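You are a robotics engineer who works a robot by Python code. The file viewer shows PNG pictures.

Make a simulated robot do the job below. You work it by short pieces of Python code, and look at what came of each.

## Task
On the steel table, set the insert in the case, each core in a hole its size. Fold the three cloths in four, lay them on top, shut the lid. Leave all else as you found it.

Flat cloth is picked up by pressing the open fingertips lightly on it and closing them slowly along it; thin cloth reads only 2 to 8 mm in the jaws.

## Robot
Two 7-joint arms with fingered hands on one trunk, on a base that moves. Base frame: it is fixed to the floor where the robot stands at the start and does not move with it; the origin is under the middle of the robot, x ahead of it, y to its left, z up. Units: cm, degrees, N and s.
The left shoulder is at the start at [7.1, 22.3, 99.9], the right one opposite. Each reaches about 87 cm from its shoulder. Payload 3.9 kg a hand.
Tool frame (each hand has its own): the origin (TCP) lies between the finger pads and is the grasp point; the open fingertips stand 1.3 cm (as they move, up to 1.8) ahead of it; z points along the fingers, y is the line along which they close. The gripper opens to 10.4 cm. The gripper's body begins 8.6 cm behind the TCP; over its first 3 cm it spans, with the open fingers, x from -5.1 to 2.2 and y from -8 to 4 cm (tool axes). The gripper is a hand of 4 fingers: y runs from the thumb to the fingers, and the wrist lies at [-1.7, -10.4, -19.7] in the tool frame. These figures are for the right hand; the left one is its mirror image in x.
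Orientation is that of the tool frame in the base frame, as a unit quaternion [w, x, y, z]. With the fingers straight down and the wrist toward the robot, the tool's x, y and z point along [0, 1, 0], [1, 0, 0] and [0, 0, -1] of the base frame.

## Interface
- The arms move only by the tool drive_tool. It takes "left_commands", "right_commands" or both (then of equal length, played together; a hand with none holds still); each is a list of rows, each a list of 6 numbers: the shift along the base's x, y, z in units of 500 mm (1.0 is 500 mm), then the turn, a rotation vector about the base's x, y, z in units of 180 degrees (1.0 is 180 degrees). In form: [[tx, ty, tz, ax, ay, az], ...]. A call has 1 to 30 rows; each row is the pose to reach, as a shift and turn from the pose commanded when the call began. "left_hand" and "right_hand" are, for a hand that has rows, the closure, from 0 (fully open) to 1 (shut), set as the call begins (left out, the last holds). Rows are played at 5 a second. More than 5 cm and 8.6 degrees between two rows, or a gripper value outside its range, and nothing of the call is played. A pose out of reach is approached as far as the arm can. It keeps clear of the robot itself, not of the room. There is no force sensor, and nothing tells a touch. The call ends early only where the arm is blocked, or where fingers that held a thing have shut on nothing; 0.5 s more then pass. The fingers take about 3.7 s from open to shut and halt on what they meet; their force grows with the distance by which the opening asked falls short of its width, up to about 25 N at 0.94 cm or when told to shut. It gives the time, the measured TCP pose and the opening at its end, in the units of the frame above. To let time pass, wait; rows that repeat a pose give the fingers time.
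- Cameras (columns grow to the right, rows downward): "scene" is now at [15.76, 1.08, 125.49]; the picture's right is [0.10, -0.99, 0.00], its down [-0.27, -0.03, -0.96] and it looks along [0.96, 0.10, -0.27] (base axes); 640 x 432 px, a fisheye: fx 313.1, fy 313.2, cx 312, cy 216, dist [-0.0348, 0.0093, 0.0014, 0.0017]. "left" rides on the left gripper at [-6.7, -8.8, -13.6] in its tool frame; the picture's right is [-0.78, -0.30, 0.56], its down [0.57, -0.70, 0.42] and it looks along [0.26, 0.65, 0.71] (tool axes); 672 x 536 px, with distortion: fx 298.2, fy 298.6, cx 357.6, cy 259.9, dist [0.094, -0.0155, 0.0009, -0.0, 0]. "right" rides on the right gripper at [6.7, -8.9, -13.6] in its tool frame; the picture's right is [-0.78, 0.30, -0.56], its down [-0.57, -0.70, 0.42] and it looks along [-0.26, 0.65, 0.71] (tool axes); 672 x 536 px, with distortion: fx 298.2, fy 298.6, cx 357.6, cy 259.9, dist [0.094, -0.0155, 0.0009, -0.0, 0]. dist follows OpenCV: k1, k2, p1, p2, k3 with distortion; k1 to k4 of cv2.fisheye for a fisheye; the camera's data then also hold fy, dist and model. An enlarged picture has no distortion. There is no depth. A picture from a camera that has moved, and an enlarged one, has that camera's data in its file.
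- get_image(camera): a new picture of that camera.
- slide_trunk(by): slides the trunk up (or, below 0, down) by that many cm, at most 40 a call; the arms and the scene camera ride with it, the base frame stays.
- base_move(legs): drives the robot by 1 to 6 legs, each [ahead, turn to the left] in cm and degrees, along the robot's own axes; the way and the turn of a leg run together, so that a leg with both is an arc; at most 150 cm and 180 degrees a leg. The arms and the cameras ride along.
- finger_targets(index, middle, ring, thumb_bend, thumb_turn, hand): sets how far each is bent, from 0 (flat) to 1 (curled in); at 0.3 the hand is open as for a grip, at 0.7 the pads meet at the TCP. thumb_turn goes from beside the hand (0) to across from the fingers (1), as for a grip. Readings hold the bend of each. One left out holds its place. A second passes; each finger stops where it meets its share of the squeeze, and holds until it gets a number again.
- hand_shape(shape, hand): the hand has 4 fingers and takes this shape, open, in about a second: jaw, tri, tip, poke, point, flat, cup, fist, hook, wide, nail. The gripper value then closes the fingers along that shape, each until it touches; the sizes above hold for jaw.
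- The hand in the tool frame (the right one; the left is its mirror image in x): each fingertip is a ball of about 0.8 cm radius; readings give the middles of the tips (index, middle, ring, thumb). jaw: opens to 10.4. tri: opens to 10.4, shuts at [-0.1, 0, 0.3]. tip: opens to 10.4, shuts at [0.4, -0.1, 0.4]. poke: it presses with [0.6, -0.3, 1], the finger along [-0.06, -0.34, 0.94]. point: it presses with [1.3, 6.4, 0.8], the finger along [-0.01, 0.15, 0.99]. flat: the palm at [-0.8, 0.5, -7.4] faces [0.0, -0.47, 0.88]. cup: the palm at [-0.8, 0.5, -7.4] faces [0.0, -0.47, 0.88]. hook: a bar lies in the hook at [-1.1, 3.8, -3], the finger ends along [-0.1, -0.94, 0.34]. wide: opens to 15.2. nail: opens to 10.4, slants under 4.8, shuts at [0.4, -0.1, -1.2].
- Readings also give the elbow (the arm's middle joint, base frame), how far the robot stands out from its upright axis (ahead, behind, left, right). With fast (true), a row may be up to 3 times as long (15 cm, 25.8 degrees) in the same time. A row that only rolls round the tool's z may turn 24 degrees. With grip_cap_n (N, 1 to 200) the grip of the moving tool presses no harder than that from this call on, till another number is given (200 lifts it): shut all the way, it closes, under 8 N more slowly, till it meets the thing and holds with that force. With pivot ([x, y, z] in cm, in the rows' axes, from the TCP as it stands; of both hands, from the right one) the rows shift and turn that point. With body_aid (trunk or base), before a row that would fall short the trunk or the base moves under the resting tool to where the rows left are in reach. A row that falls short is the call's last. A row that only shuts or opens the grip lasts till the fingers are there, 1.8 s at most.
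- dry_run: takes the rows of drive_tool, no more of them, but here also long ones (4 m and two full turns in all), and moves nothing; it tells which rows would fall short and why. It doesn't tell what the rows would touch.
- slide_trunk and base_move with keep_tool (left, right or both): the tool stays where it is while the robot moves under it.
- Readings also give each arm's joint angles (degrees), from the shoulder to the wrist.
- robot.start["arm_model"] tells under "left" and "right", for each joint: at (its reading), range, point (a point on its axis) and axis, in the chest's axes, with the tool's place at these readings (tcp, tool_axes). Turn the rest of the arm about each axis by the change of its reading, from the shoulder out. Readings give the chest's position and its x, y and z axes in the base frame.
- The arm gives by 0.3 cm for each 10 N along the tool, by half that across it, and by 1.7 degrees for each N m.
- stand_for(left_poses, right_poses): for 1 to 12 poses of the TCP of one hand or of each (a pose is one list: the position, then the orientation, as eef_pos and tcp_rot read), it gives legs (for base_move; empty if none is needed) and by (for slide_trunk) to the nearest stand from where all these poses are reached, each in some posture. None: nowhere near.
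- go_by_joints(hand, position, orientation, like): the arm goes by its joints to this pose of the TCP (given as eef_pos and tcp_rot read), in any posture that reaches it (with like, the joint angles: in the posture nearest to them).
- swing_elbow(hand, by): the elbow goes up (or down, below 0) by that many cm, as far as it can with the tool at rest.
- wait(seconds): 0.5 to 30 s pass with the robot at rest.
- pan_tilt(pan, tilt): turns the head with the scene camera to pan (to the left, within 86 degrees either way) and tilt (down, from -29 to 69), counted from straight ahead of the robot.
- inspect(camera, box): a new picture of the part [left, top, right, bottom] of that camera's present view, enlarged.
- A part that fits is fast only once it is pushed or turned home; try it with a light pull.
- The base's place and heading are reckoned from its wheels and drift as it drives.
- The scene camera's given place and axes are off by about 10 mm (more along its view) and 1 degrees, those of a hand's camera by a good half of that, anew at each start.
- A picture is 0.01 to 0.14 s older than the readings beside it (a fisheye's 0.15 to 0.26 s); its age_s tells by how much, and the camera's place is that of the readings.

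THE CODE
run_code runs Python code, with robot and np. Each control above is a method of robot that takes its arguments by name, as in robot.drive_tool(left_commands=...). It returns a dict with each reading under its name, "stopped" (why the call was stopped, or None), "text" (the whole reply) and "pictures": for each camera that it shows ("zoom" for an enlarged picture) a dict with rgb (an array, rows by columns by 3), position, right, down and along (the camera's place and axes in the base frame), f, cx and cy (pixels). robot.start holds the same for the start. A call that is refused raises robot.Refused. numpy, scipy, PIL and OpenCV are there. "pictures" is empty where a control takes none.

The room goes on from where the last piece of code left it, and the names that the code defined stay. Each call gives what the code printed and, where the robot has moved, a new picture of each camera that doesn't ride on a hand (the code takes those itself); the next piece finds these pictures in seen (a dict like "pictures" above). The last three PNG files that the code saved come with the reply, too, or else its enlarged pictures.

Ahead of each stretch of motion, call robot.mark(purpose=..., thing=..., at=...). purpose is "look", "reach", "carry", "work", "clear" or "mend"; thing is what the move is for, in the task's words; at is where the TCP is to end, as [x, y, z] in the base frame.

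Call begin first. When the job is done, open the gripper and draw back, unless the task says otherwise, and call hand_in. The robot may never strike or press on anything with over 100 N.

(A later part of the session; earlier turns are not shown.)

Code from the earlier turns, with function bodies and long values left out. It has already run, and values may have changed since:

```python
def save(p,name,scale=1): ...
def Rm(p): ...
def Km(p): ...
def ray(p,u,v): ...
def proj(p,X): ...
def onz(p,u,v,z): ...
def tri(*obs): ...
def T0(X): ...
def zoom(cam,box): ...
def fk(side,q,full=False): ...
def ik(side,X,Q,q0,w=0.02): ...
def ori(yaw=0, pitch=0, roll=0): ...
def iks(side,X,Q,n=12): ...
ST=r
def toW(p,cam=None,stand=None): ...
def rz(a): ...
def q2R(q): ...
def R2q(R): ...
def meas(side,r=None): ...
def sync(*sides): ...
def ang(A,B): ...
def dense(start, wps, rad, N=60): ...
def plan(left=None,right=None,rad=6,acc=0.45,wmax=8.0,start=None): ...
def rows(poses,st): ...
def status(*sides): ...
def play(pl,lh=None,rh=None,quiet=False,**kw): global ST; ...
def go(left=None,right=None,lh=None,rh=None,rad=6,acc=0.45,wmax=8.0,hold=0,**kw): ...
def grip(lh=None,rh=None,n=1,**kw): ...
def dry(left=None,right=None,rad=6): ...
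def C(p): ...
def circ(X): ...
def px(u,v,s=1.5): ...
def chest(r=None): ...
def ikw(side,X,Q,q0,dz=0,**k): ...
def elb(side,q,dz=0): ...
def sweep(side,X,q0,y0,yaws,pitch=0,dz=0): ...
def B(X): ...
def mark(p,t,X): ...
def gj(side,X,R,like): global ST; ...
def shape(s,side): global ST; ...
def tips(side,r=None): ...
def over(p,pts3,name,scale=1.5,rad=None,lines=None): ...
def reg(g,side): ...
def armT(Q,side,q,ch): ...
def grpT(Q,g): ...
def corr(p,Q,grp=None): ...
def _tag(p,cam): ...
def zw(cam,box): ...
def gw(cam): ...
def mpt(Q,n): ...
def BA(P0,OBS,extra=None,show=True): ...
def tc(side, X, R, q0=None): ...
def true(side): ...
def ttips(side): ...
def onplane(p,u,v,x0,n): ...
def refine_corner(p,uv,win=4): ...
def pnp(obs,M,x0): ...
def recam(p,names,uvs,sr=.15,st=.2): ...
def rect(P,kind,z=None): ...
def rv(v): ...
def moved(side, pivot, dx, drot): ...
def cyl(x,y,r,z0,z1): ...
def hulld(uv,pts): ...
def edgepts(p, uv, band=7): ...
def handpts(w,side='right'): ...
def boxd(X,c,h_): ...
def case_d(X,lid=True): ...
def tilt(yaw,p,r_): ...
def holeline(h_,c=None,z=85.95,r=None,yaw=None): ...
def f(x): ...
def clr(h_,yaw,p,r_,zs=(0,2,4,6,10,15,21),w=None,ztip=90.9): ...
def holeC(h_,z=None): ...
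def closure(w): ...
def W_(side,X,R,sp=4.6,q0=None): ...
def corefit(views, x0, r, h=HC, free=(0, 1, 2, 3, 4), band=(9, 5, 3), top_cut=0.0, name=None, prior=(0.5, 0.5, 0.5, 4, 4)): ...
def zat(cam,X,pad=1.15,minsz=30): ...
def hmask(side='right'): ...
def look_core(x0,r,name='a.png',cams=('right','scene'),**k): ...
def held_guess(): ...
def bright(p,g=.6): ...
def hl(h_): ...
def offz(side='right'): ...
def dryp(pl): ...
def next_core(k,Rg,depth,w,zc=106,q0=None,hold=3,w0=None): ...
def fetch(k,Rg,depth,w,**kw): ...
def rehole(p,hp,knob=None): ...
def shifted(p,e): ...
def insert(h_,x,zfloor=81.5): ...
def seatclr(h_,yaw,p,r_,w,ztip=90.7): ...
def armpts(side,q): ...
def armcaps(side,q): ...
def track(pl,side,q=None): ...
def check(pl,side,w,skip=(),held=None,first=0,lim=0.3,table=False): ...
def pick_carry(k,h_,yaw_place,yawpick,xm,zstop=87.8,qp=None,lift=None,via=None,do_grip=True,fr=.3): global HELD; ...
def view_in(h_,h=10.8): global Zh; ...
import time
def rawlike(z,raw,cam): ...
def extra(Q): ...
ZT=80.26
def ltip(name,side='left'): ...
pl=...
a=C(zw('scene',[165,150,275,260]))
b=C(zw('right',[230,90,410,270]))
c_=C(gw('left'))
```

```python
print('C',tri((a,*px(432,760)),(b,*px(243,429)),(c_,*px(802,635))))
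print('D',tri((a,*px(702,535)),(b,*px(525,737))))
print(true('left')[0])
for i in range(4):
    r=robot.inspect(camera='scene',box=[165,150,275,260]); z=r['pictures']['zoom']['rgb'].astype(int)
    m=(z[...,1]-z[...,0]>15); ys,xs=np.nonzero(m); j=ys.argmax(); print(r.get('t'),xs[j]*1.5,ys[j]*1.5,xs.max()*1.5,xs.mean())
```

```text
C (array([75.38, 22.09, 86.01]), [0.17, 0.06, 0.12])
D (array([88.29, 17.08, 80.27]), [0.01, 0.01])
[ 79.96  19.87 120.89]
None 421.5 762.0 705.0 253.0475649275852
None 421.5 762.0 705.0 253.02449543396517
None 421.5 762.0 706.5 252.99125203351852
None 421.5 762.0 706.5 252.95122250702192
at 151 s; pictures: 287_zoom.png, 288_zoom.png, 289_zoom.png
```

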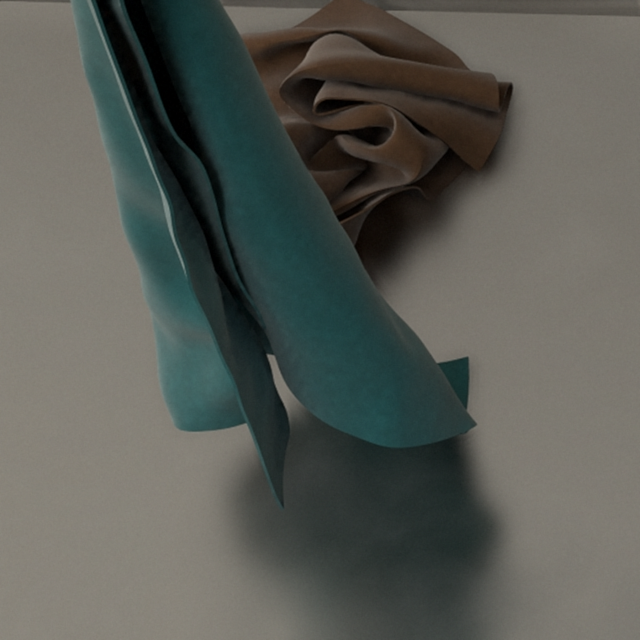

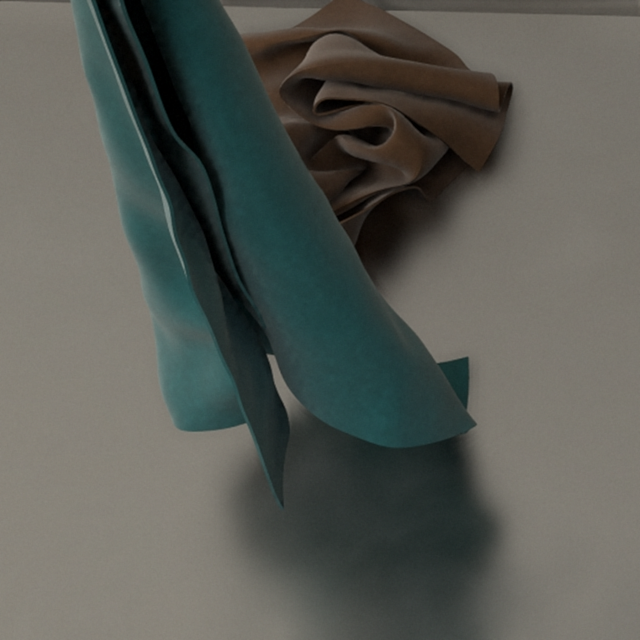

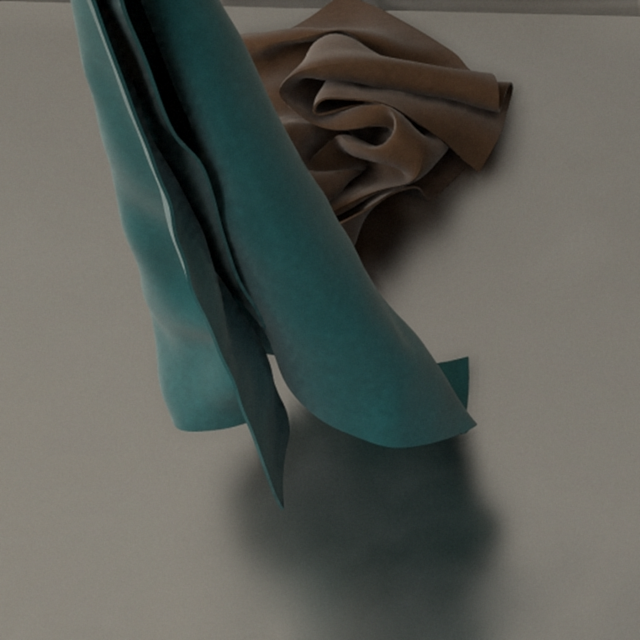

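```python
# flap direction from the bottom edge
def epi(p1,uv1,p2,poly):
    best=None
    for (a_,b_) in zip(poly[:-1],poly[1:]):
        for t in np.linspace(0,1,40):
            uv=np.array(a_)*(1-t)+np.array(b_)*t; X,e=tri((p1,*px(*uv1)),(p2,*px(*uv)))
            if best is None or sum(e)<best[0]: best=(sum(e),X)
    return best[1],best[0]
print(epi(b,(365,453),a,[(432,760),(438,640),(410,533)]))
print(epi(b,(340,288),a,[(432,760),(360,590),(285,410)]))
for dyaw,roll in((60,55),(75,55),(90,55),(75,45)):
    yr=dyaw-90; Cn=np.array([80,20,0])+rz(dyaw)@[-4.6,2.2,0]+[0,0,89.5]; R=ori(yr,0,roll)
    pl=plan(right=[(Cn-R[:,2]*6,R),(Cn,R)]); print(dyaw,roll,track(pl,'right')[-1].round(0)); dryp(pl)
```

```text
(array([79.43, 22.56, 86.21]), 0.02)
(array([75.19, 21.6 , 92.12]), 0.04)
60 55 [  9.   2. -60.  89. -44. -52. 131.]
16 rows: every row is in reach
75 55 [ 11.   8. -56.  94. -25. -40. 111.]
15 rows: every row is in reach
90 55 [ 18.  16. -55.  96.   4. -32.  90.]
13 rows: every row is in reach
75 45 [ 18.  10. -60.  96. -19. -54. 108.]
14 rows: every row is in reach
at 151 s; pictures: scene
```

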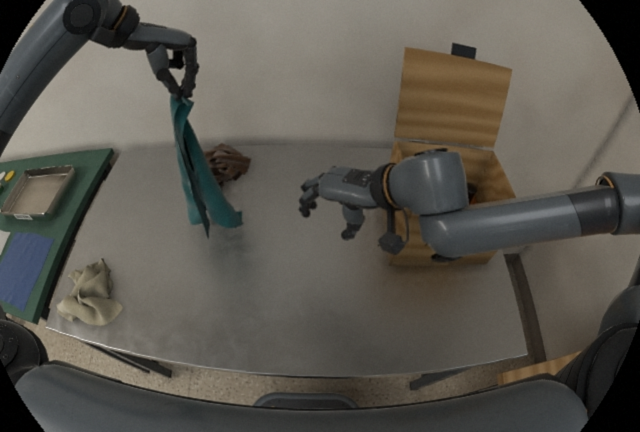

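```python
def tabclr(pl,side,w):
    X,Rr=handpts(w,side); qs=track(pl,side); o=[];o2=[]
    for (x,R),q in zip(pl[side],qs):
        A_,Ar=armcaps(side,q); Y=X@R.T+x; o.append((Y[:,2]-Rr-ZT).min()); o2.append(np.where(A_[:,0]+Ar>46,A_[:,2]-Ar-ZT,99).min())
    print(side,'table: hand %.1f arm %.1f'%(min(o),min(o2))); return min(o),min(o2)
Cn=np.array([80,20,0])+rz(65)@[-4.6,2.2,0]+[0,0,88]; R=ori(-19,0,55); hd=rz(71)@[1.,0,0]
pl=plan(left=[([80,20,123],ori(20))],right=[(Cn-hd*7+[0,0,3.5],R)],wmax=6,acc=.3)
check(pl,'right',4); tabclr(pl,'right',4)
if dryp(pl):
    mark('reach','teal cloth',Cn); play(pl,rh=closure(3.5))
    a=C(zw('scene',[165,130,335,300])); b=C(gw('right')); c_=C(gw('left'))
    save(bright(a,.75),'a.png',1.5); save(bright(b,.75),'b.png',1.5); save(bright(c_,.75),'c.png',1.5)
```

```text
least clearance (10.54, 6, 'case', 98, 119)
right table: hand 9.2 arm 11.6
18 rows: every row is in reach
rows 18 t 155.1 chest z 124.91
left at [ 80.06  20.02 123.02] off [0.06 0.02 0.02] rot off [ 0.1  -0.35 -0.18] w 0.0 q [  68   73  -39  127   68 -104   80] elb [ 52.  45. 129.]
right at [73.73 10.12 91.52] off [-0.06 -0.02  0.02] rot off [-0.14 -0.13  0.25] w 3.52 q [ 21  31 -70 110 -27 -50 137] elb [ 45. -34. 101.]
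at 155 s; pictures: scene, a.png, b.png, c.png
```

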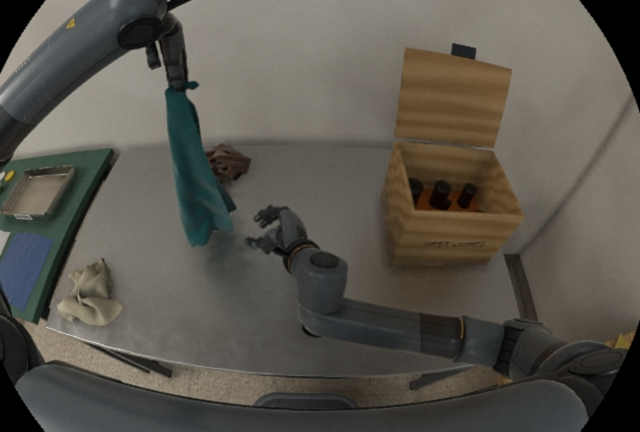

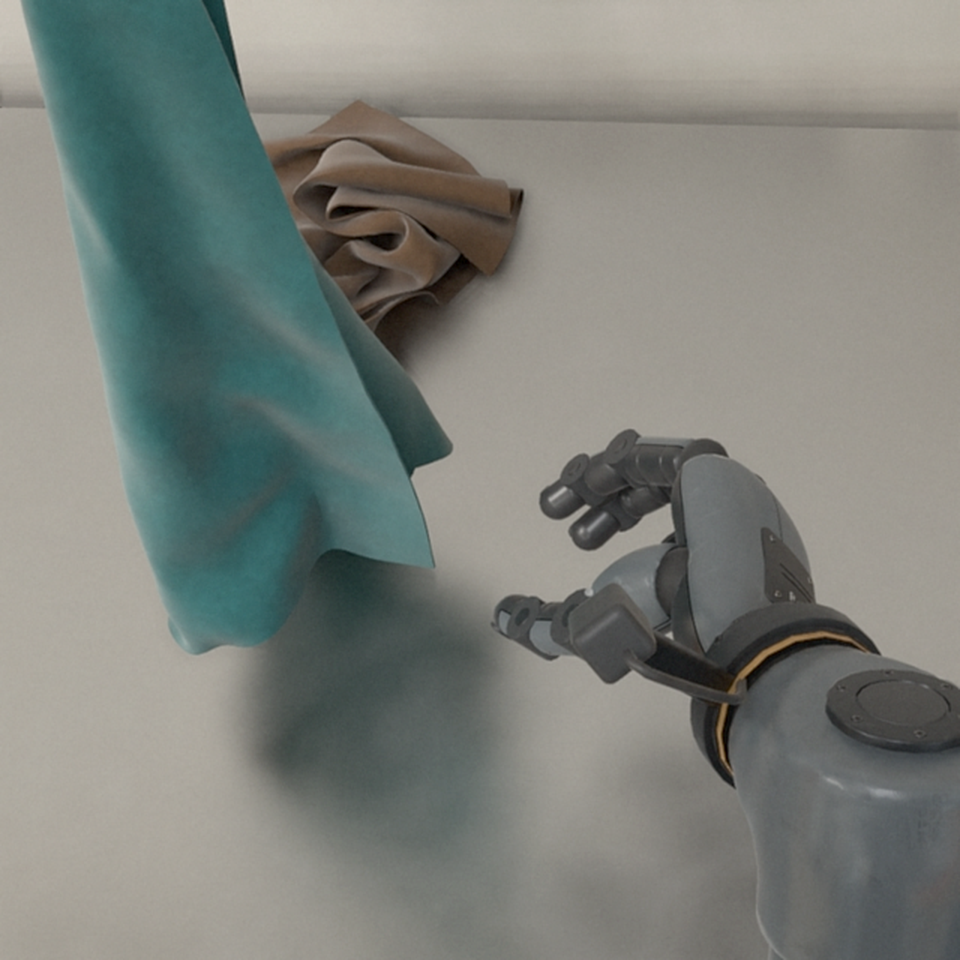

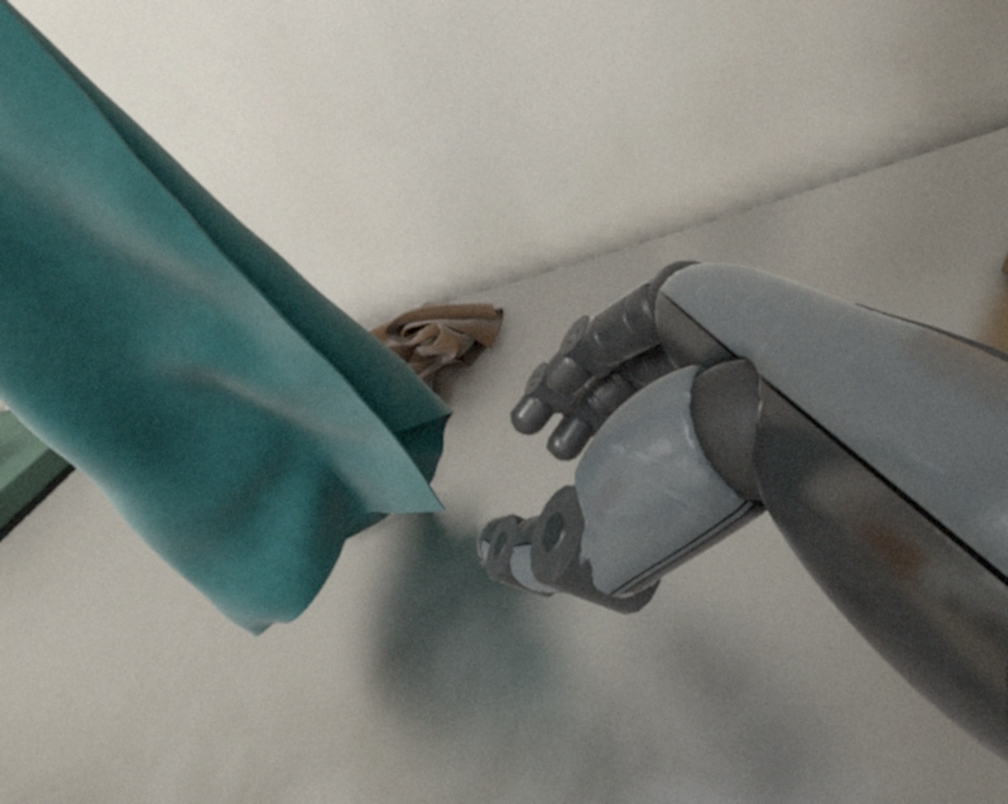

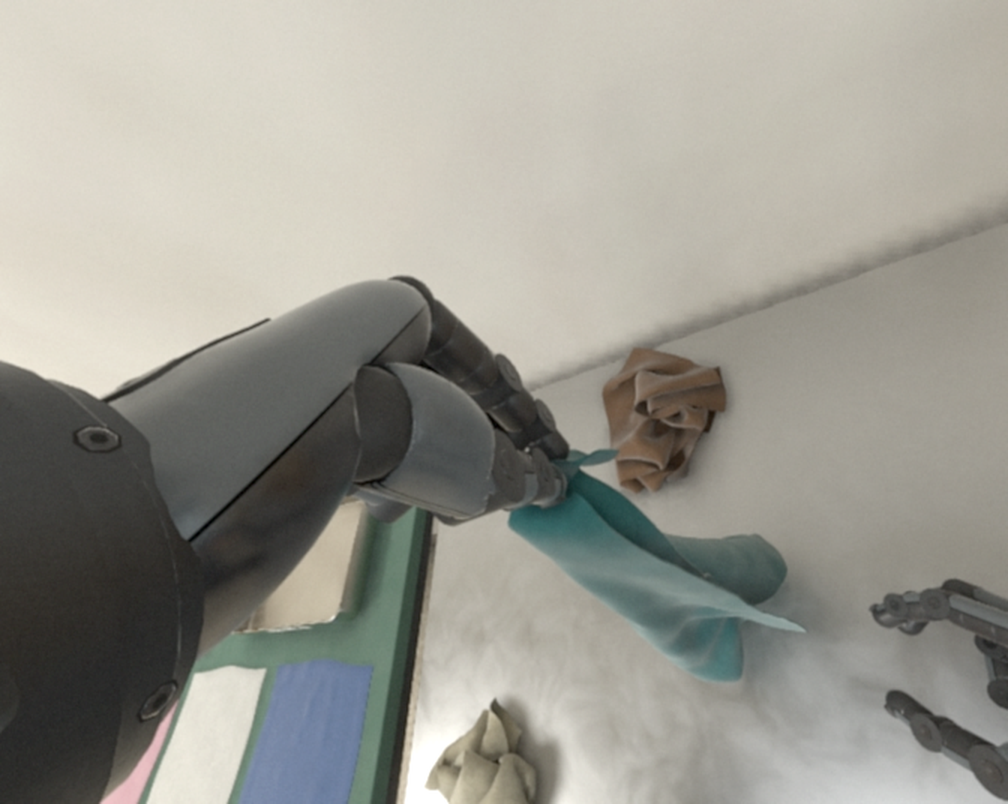

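```python
Cc,e=tri((a,*px(435,568)),(b,*px(444,511)),(c_,*px(806,631))); print(Cc,e)
Cb=epi(b,(388,513),a,[(435,568),(330,549)]); Cu=epi(b,(400,442),a,[(435,568),(410,476),(350,350)]); print(Cb,Cu)
a2=C(zw('scene',[165,130,335,300])); b2=C(gw('right'))
over(bright(a2,.75),[Cc,Cb[0],Cu[0]],'a.png'); over(bright(b2,.75),[Cc,Cb[0],Cu[0]],'b.png')
```

```text
[76.55 16.19 87.72] [0.21, 0.13, 0.28]
(array([74.18, 16.37, 91.53]), 0.0) (array([76.94, 15.96, 92.62]), 0.0)
at 155 s; pictures: a.png, b.png
```

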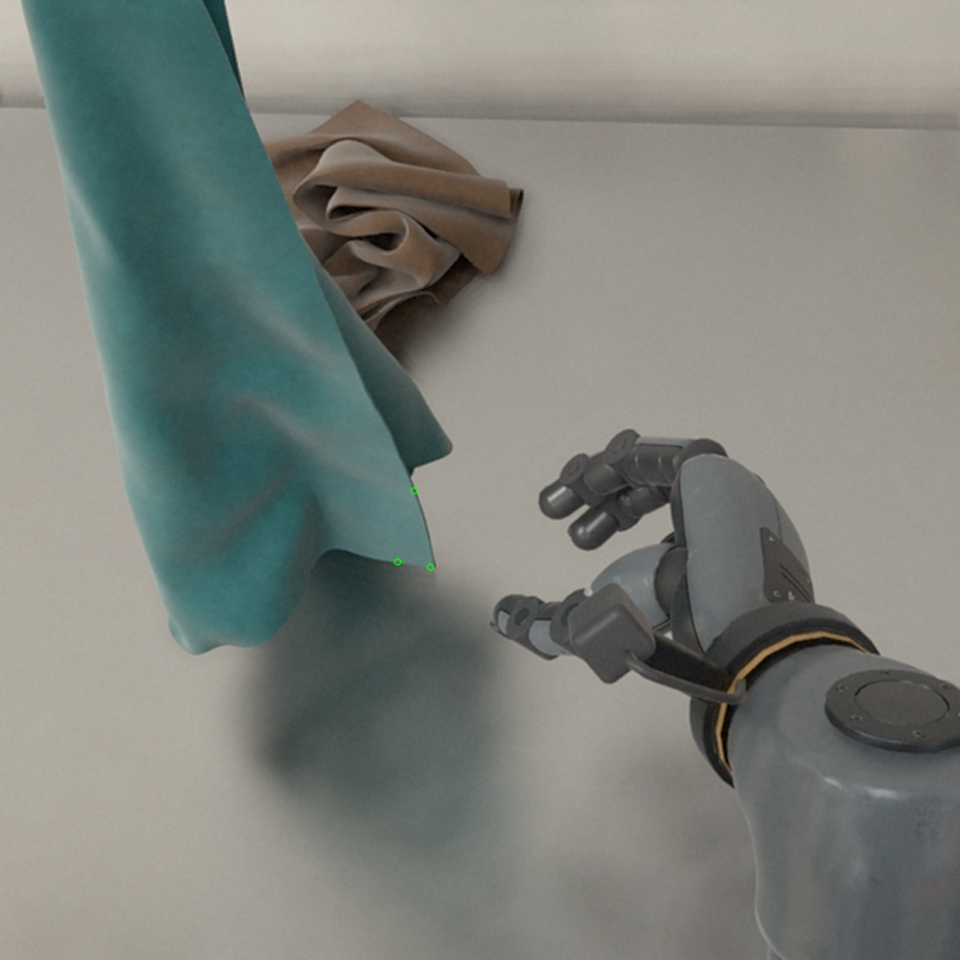

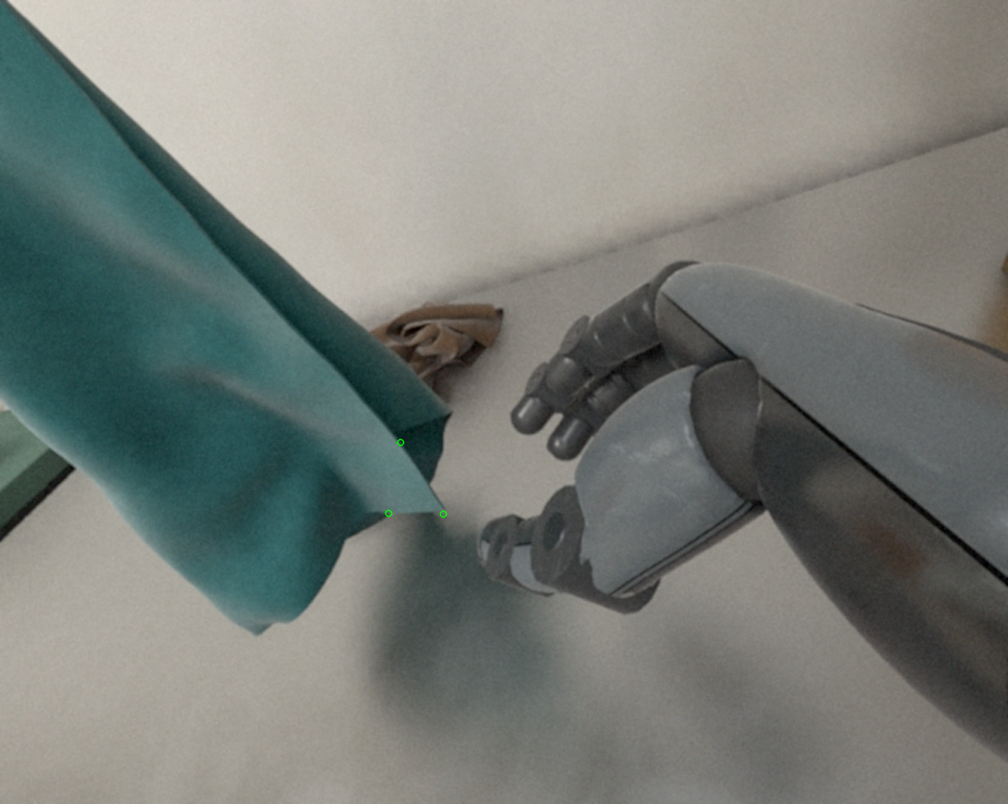

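```python
R=ori(-19,0,55); G1=np.array([-.1,0,.38]); Xg=np.array([76.55,16.2,87.7])+hd*1.9+[0,0,1.9]-R@G1
go(right=[W_('right',Xg-hd*3.5+[0,0,.6],R,2),W_('right',Xg,R,1.3)],rad=1.5,quiet=True)
save(bright(zw('right',[200,200,480,440]),.75),'a.png',1.5)
grip(rh=1.0,n=2); print(ST['right_fingertips'])
save(bright(zw('right',[200,200,480,440]),.75),'b.png',1.5); save(bright(zw('scene',[185,180,285,280]),.75),'c.png',1.5)
```

```text
rows 2 t 159.9 chest z 124.81
right at [76.59 17.78 89.63] off [-0.07 -0.    0.04] rot off [-0.14 -0.3   0.03] w 0.0 q [ 28  17 -72  93 -27 -50 140] elb [ 48. -27. 100.]
[[0.75, 0.35, 0.42], [-1.12, 0.08, 0.32], [-3.02, -0.71, -6.14], [-0.12, -0.74, 0.38]]
at 160 s; pictures: scene, a.png, b.png, c.png
```

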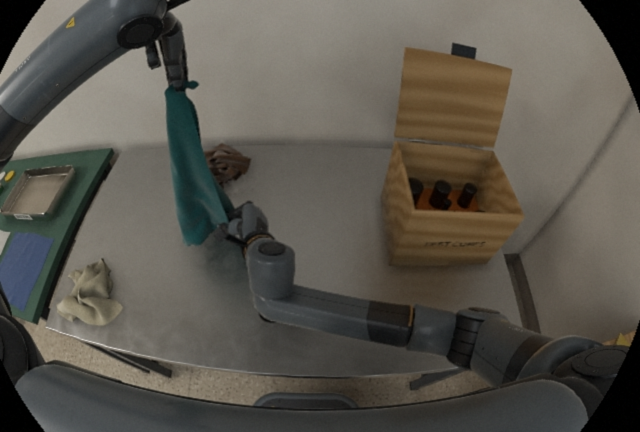

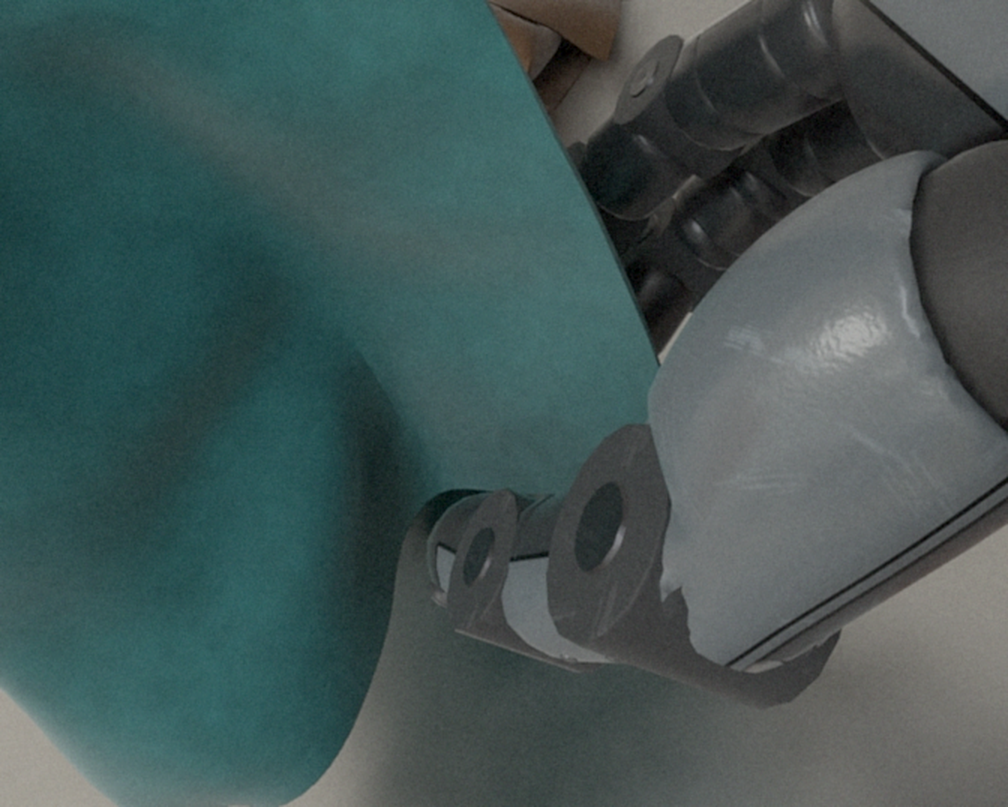

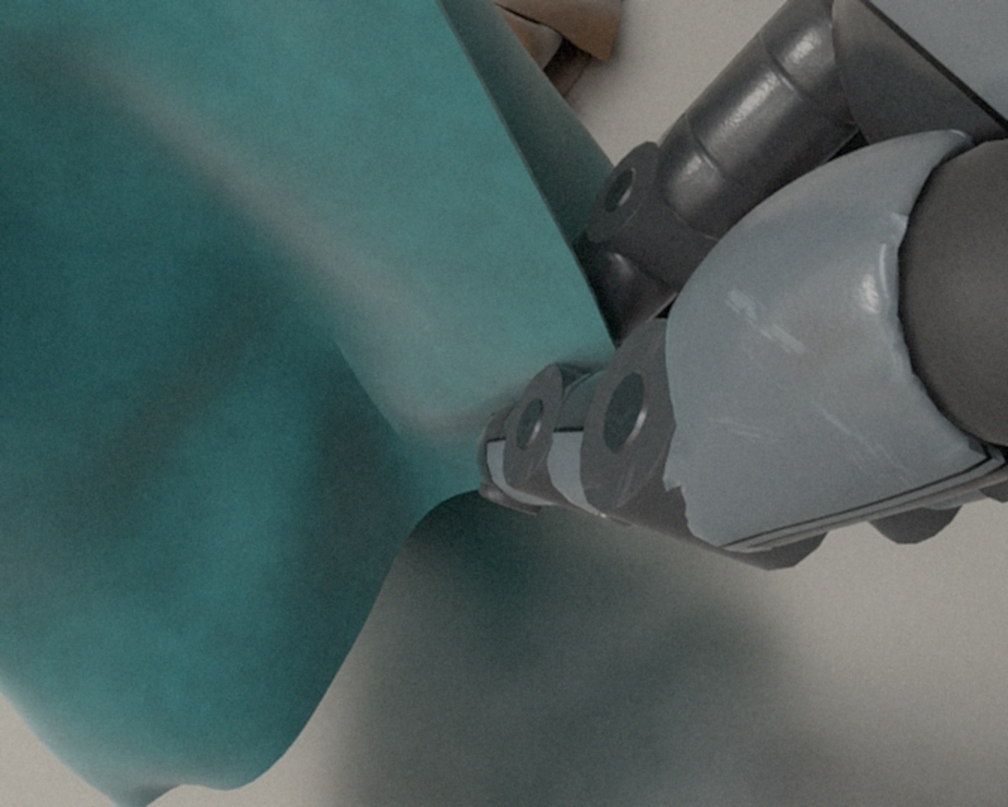

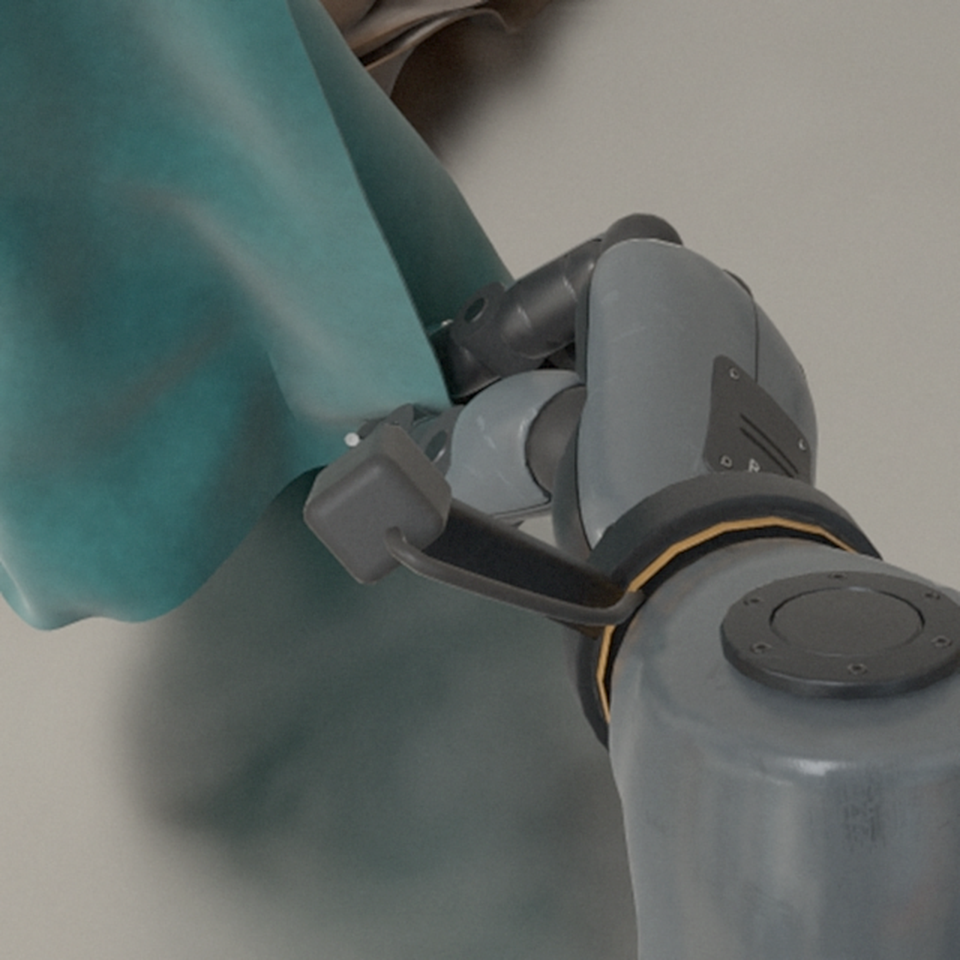

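```python
mark('work','teal cloth',[78,1,113])
pl=plan(left=[W_('left',[80,25,121],ori(15),3.5),W_('left',[78,33.3,113.5],ori(5),3.5)],right=[W_('right',[77,5,99],ori(-5,0,28),3.5),W_('right',[78,1,113.5],ori(10,0,0),3.5)],rad=8,acc=.3,wmax=7)
check(pl,'right',1); print(max(np.linalg.norm(l[0]-r_[0]) for l,r_ in zip(pl['left'],pl['right'])))
if dryp(pl):
    play(pl)
    a=C(zw('scene',[80,50,380,330])); save(bright(a,.75),'a.png',1.5); save(bright(gw('right'),.75),'b.png',1.5); save(bright(gw('left'),.75),'c.png',1.5)
```

```text
least clearance (14.16, 6, 'case', 123, 119)
33.354317832254644
13 rows: every row is in reach
rows 13 t 163.1 chest z 124.8
left at [ 78.06  33.28 113.59] off [ 0.03 -0.11 -0.  ] rot off [-0.09  0.12  0.11] w 0.0 q [ 34 112 -30 132  78 -55  57] elb [ 36.  49. 136.]
right at [ 77.58   0.89 112.98] off [-0.09  0.04  0.02] rot off [-0.24  0.03  0.43] w 0.0 q [ 71  46 -57 125  53 -94  75] elb [ 60. -35. 123.]
at 164 s; pictures: scene, a.png, b.png, c.png
```

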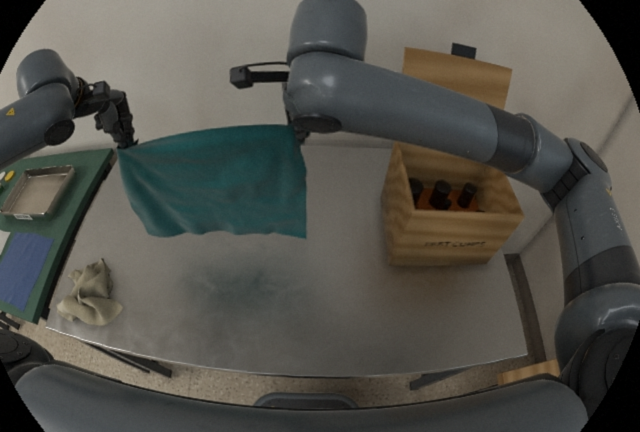

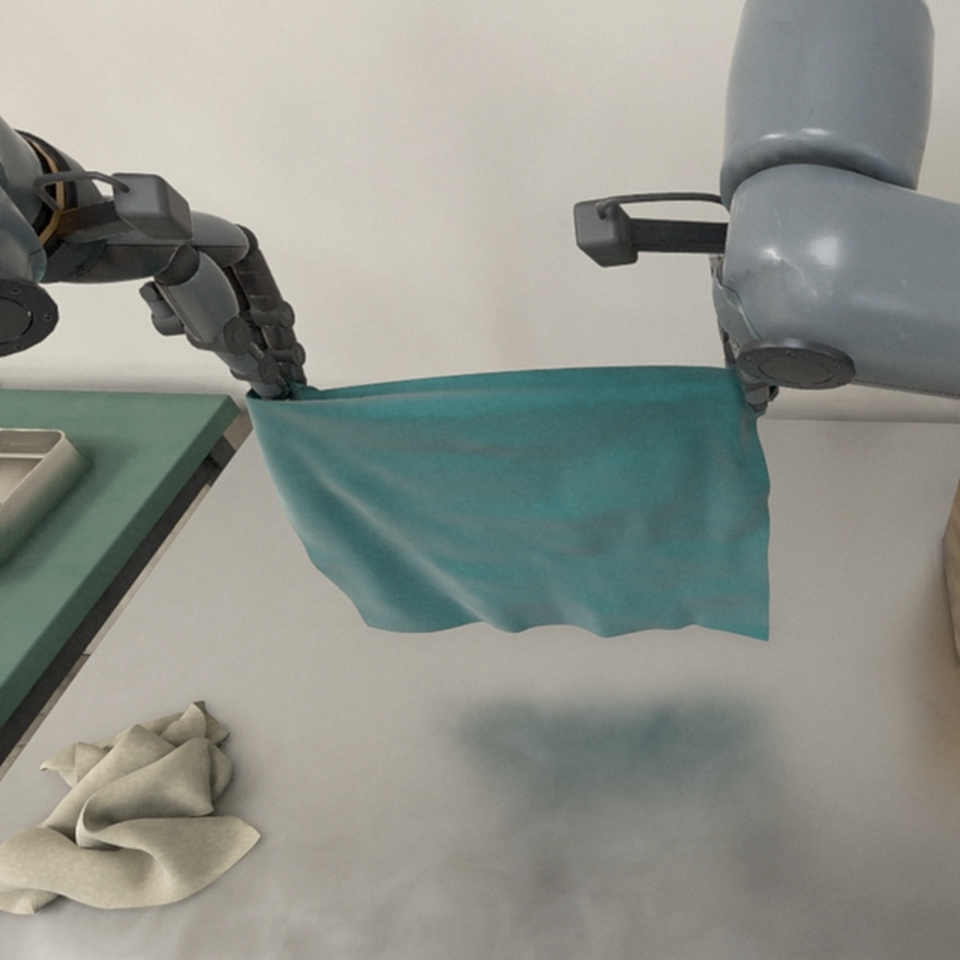

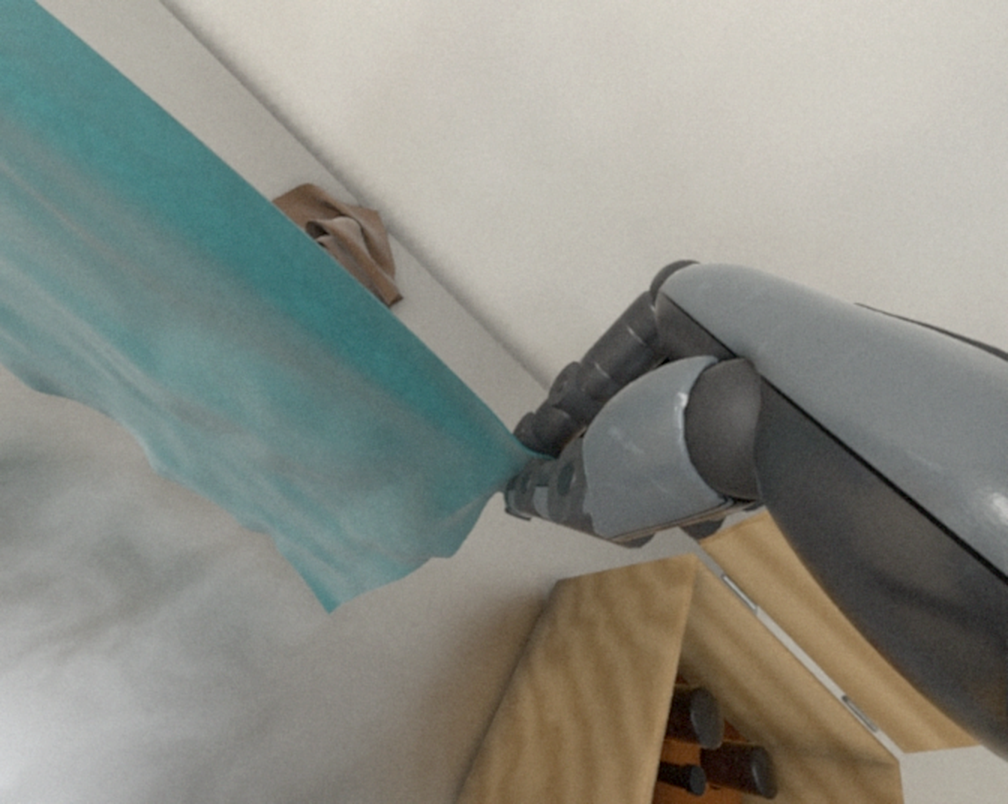

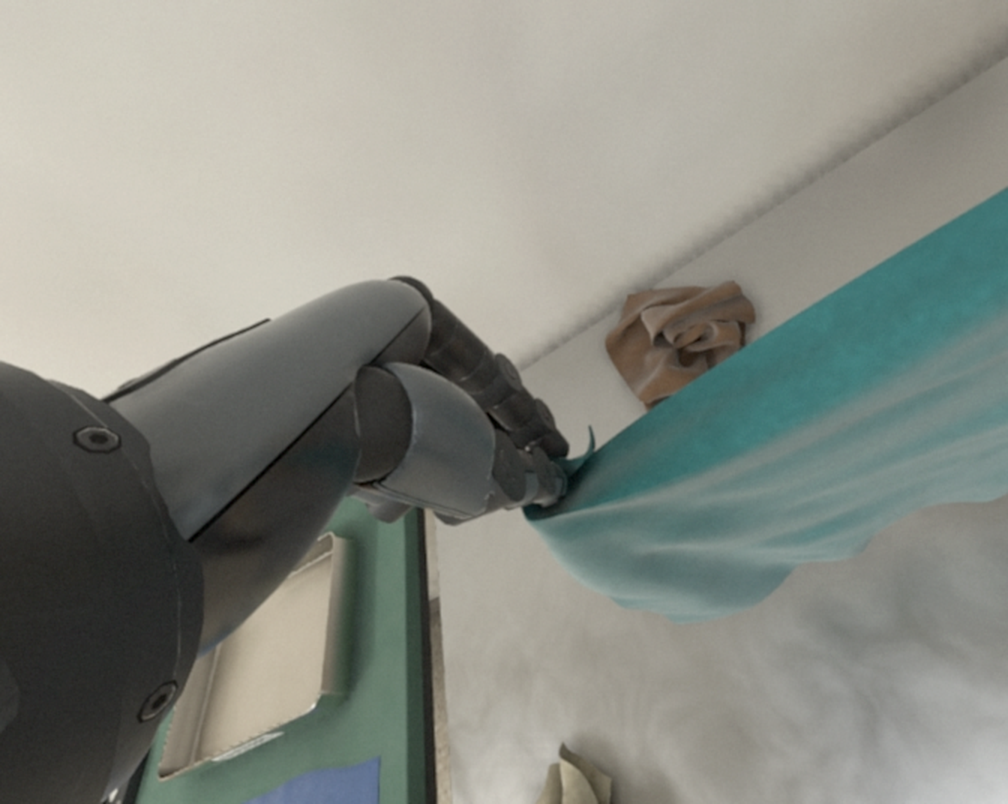

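```python
a=C(zw('scene',[100,110,330,270])); b=C(gw('right')); c_=C(zw('left',[300,250,672,480]))
save(bright(a,.7),'a.png',1.5); save(bright(b,.75),'b.png',1.5); save(bright(c_,.75),'c.png',1.5)
for y in(45,70,90):
    print(y); dry(left=[([78,33.3,113.5],ori(y)),([70,33.3,98],None),([85,33.3,83],None)])
    dry(left=[([78,33.3,113.5],ori(y)),([85,33.3,98],None),([65,33.3,83],None)])
```

```text
45
15 rows: every row is in reach
left fingertips at the last pose, as now bent (base frame): [[43.1, 81.7, 82.5], [41.2, 81.3, 82.5], [39.3, 80.6, 89.5], [42.3, 80.4, 82.6]]
16 rows: every row is in reach
left fingertips at the last pose, as now bent (base frame): [[28.0, 68.5, 82.5], [26.1, 68.2, 82.5], [24.2, 67.5, 89.5], [27.2, 67.3, 82.6]]
70
19 rows: every row is in reach
left fingertips at the last pose, as now bent (base frame): [[42.7, 81.9, 82.5], [41.2, 80.8, 82.5], [39.7, 79.4, 89.5], [42.5, 80.4, 82.6]]
19 rows: every row is in reach
left fingertips at the last pose, as now bent (base frame): [[27.6, 68.8, 82.5], [26.1, 67.7, 82.5], [24.6, 66.2, 89.5], [27.4, 67.3, 82.6]]
90
21 rows: every row is in reach
left fingertips at the last pose, as now bent (base frame): [[42.3, 82.0, 82.5], [41.3, 80.4, 82.5], [40.4, 78.6, 89.5], [42.6, 80.5, 82.6]]
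22 rows: every row is in reach
left fingertips at the last pose, as now bent (base frame): [[27.2, 68.8, 82.5], [26.2, 67.3, 82.5], [25.3, 65.4, 89.5], [27.5, 67.4, 82.6]]
at 165 s; pictures: scene, a.png, b.png, c.png
```

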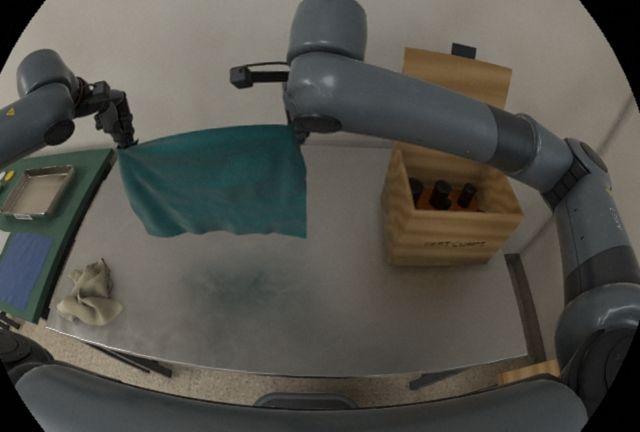

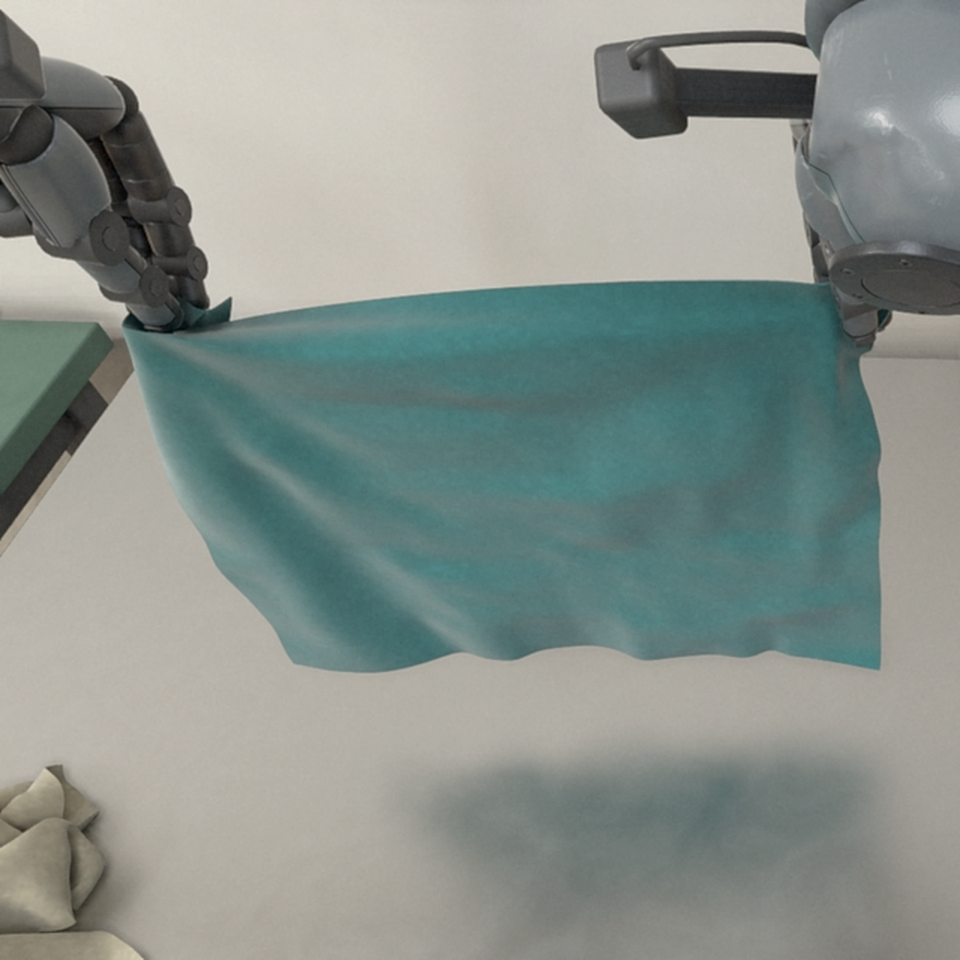

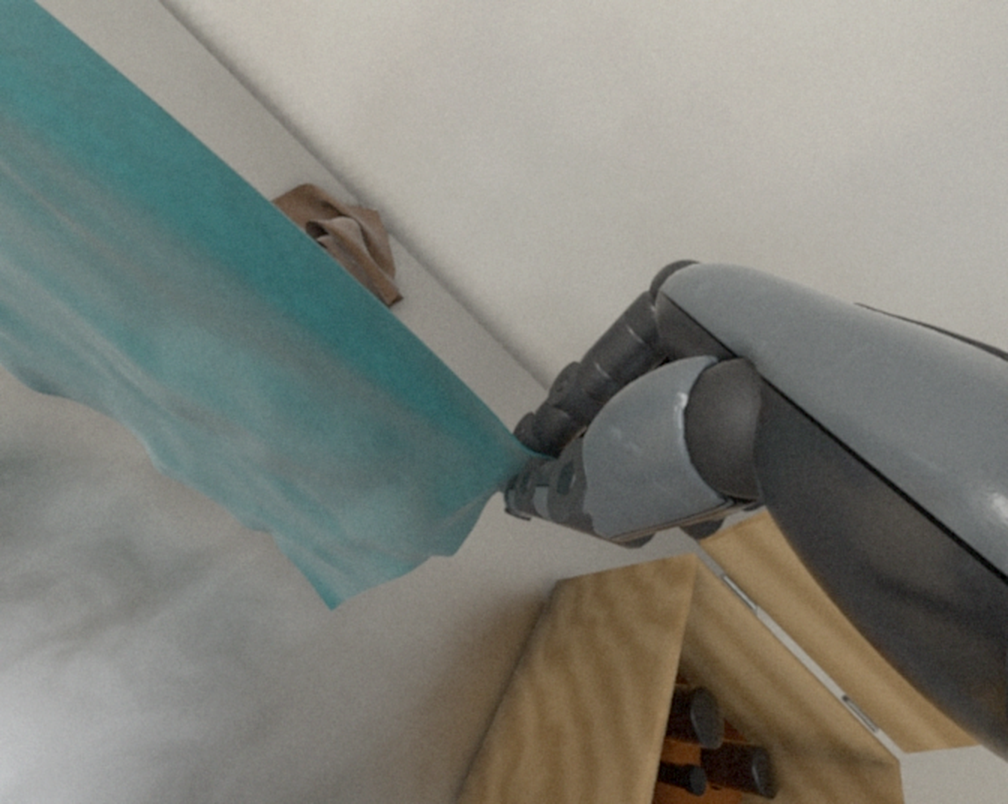

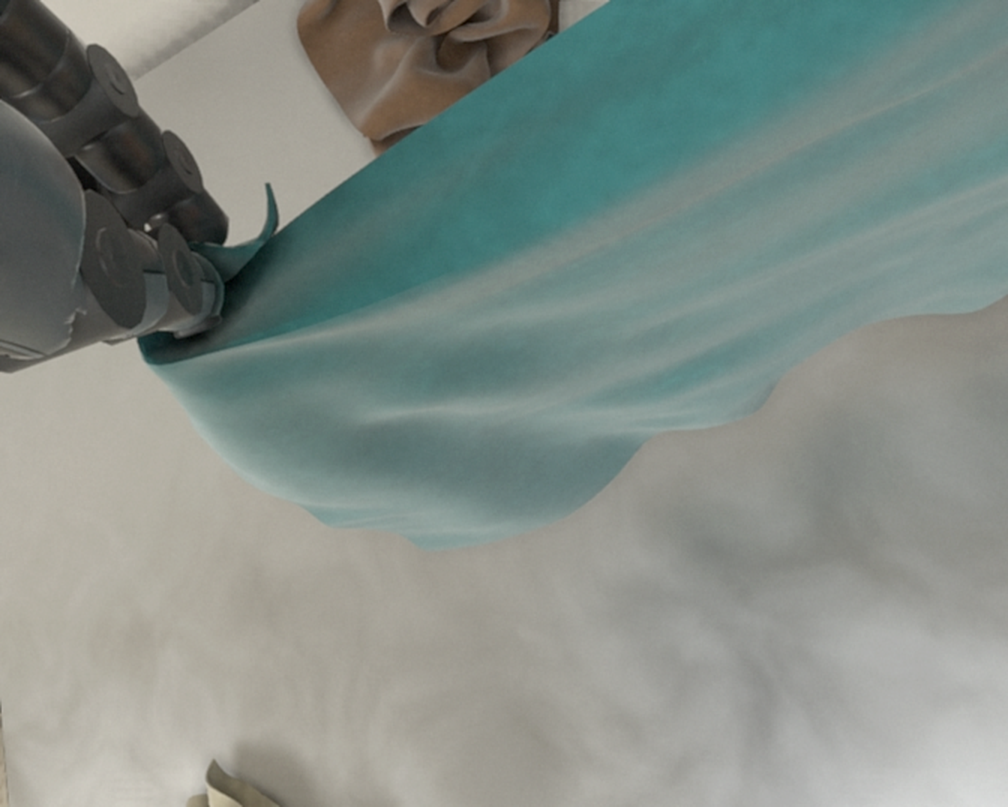

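```python
print(tri((a,*px(879,669)),(b,*px(333,609))),tri((a,*px(296,663)),(c_,*px(420,548))))
mark('work','teal cloth',[78,33.3,113.5])
go(left=[W_('left',[78,33.0,113.5],ori(80))],wmax=7)
def shots(box=[80,90,350,320],hands=('left',)):
    global a,b,c_
    a=C(zw('scene',box)); save(bright(a,.7),'a.png',1.5)
    if 'right' in hands: b=C(gw('right')); save(bright(b,.75),'b.png',1.5)
    if 'left' in hands: c_=C(gw('left')); save(bright(c_,.75),'c.png',1.5)
time.sleep(2); shots()
```

```text
(array([76.34, -0.08, 85.86]), [0.08, 0.08]) (array([76.03, 38.78, 85.98]), [0.22, 0.22])
rows 13 t 167.6 chest z 124.78
left at [ 78.02  33.08 113.57] off [ 0.02  0.03 -0.04] rot off [ 0.13 -0.07  0.02] w 0.0 q [  71   83  -61  123   72 -116  131] elb [ 49.  47. 130.]
at 168 s; pictures: scene, a.png, c.png
```

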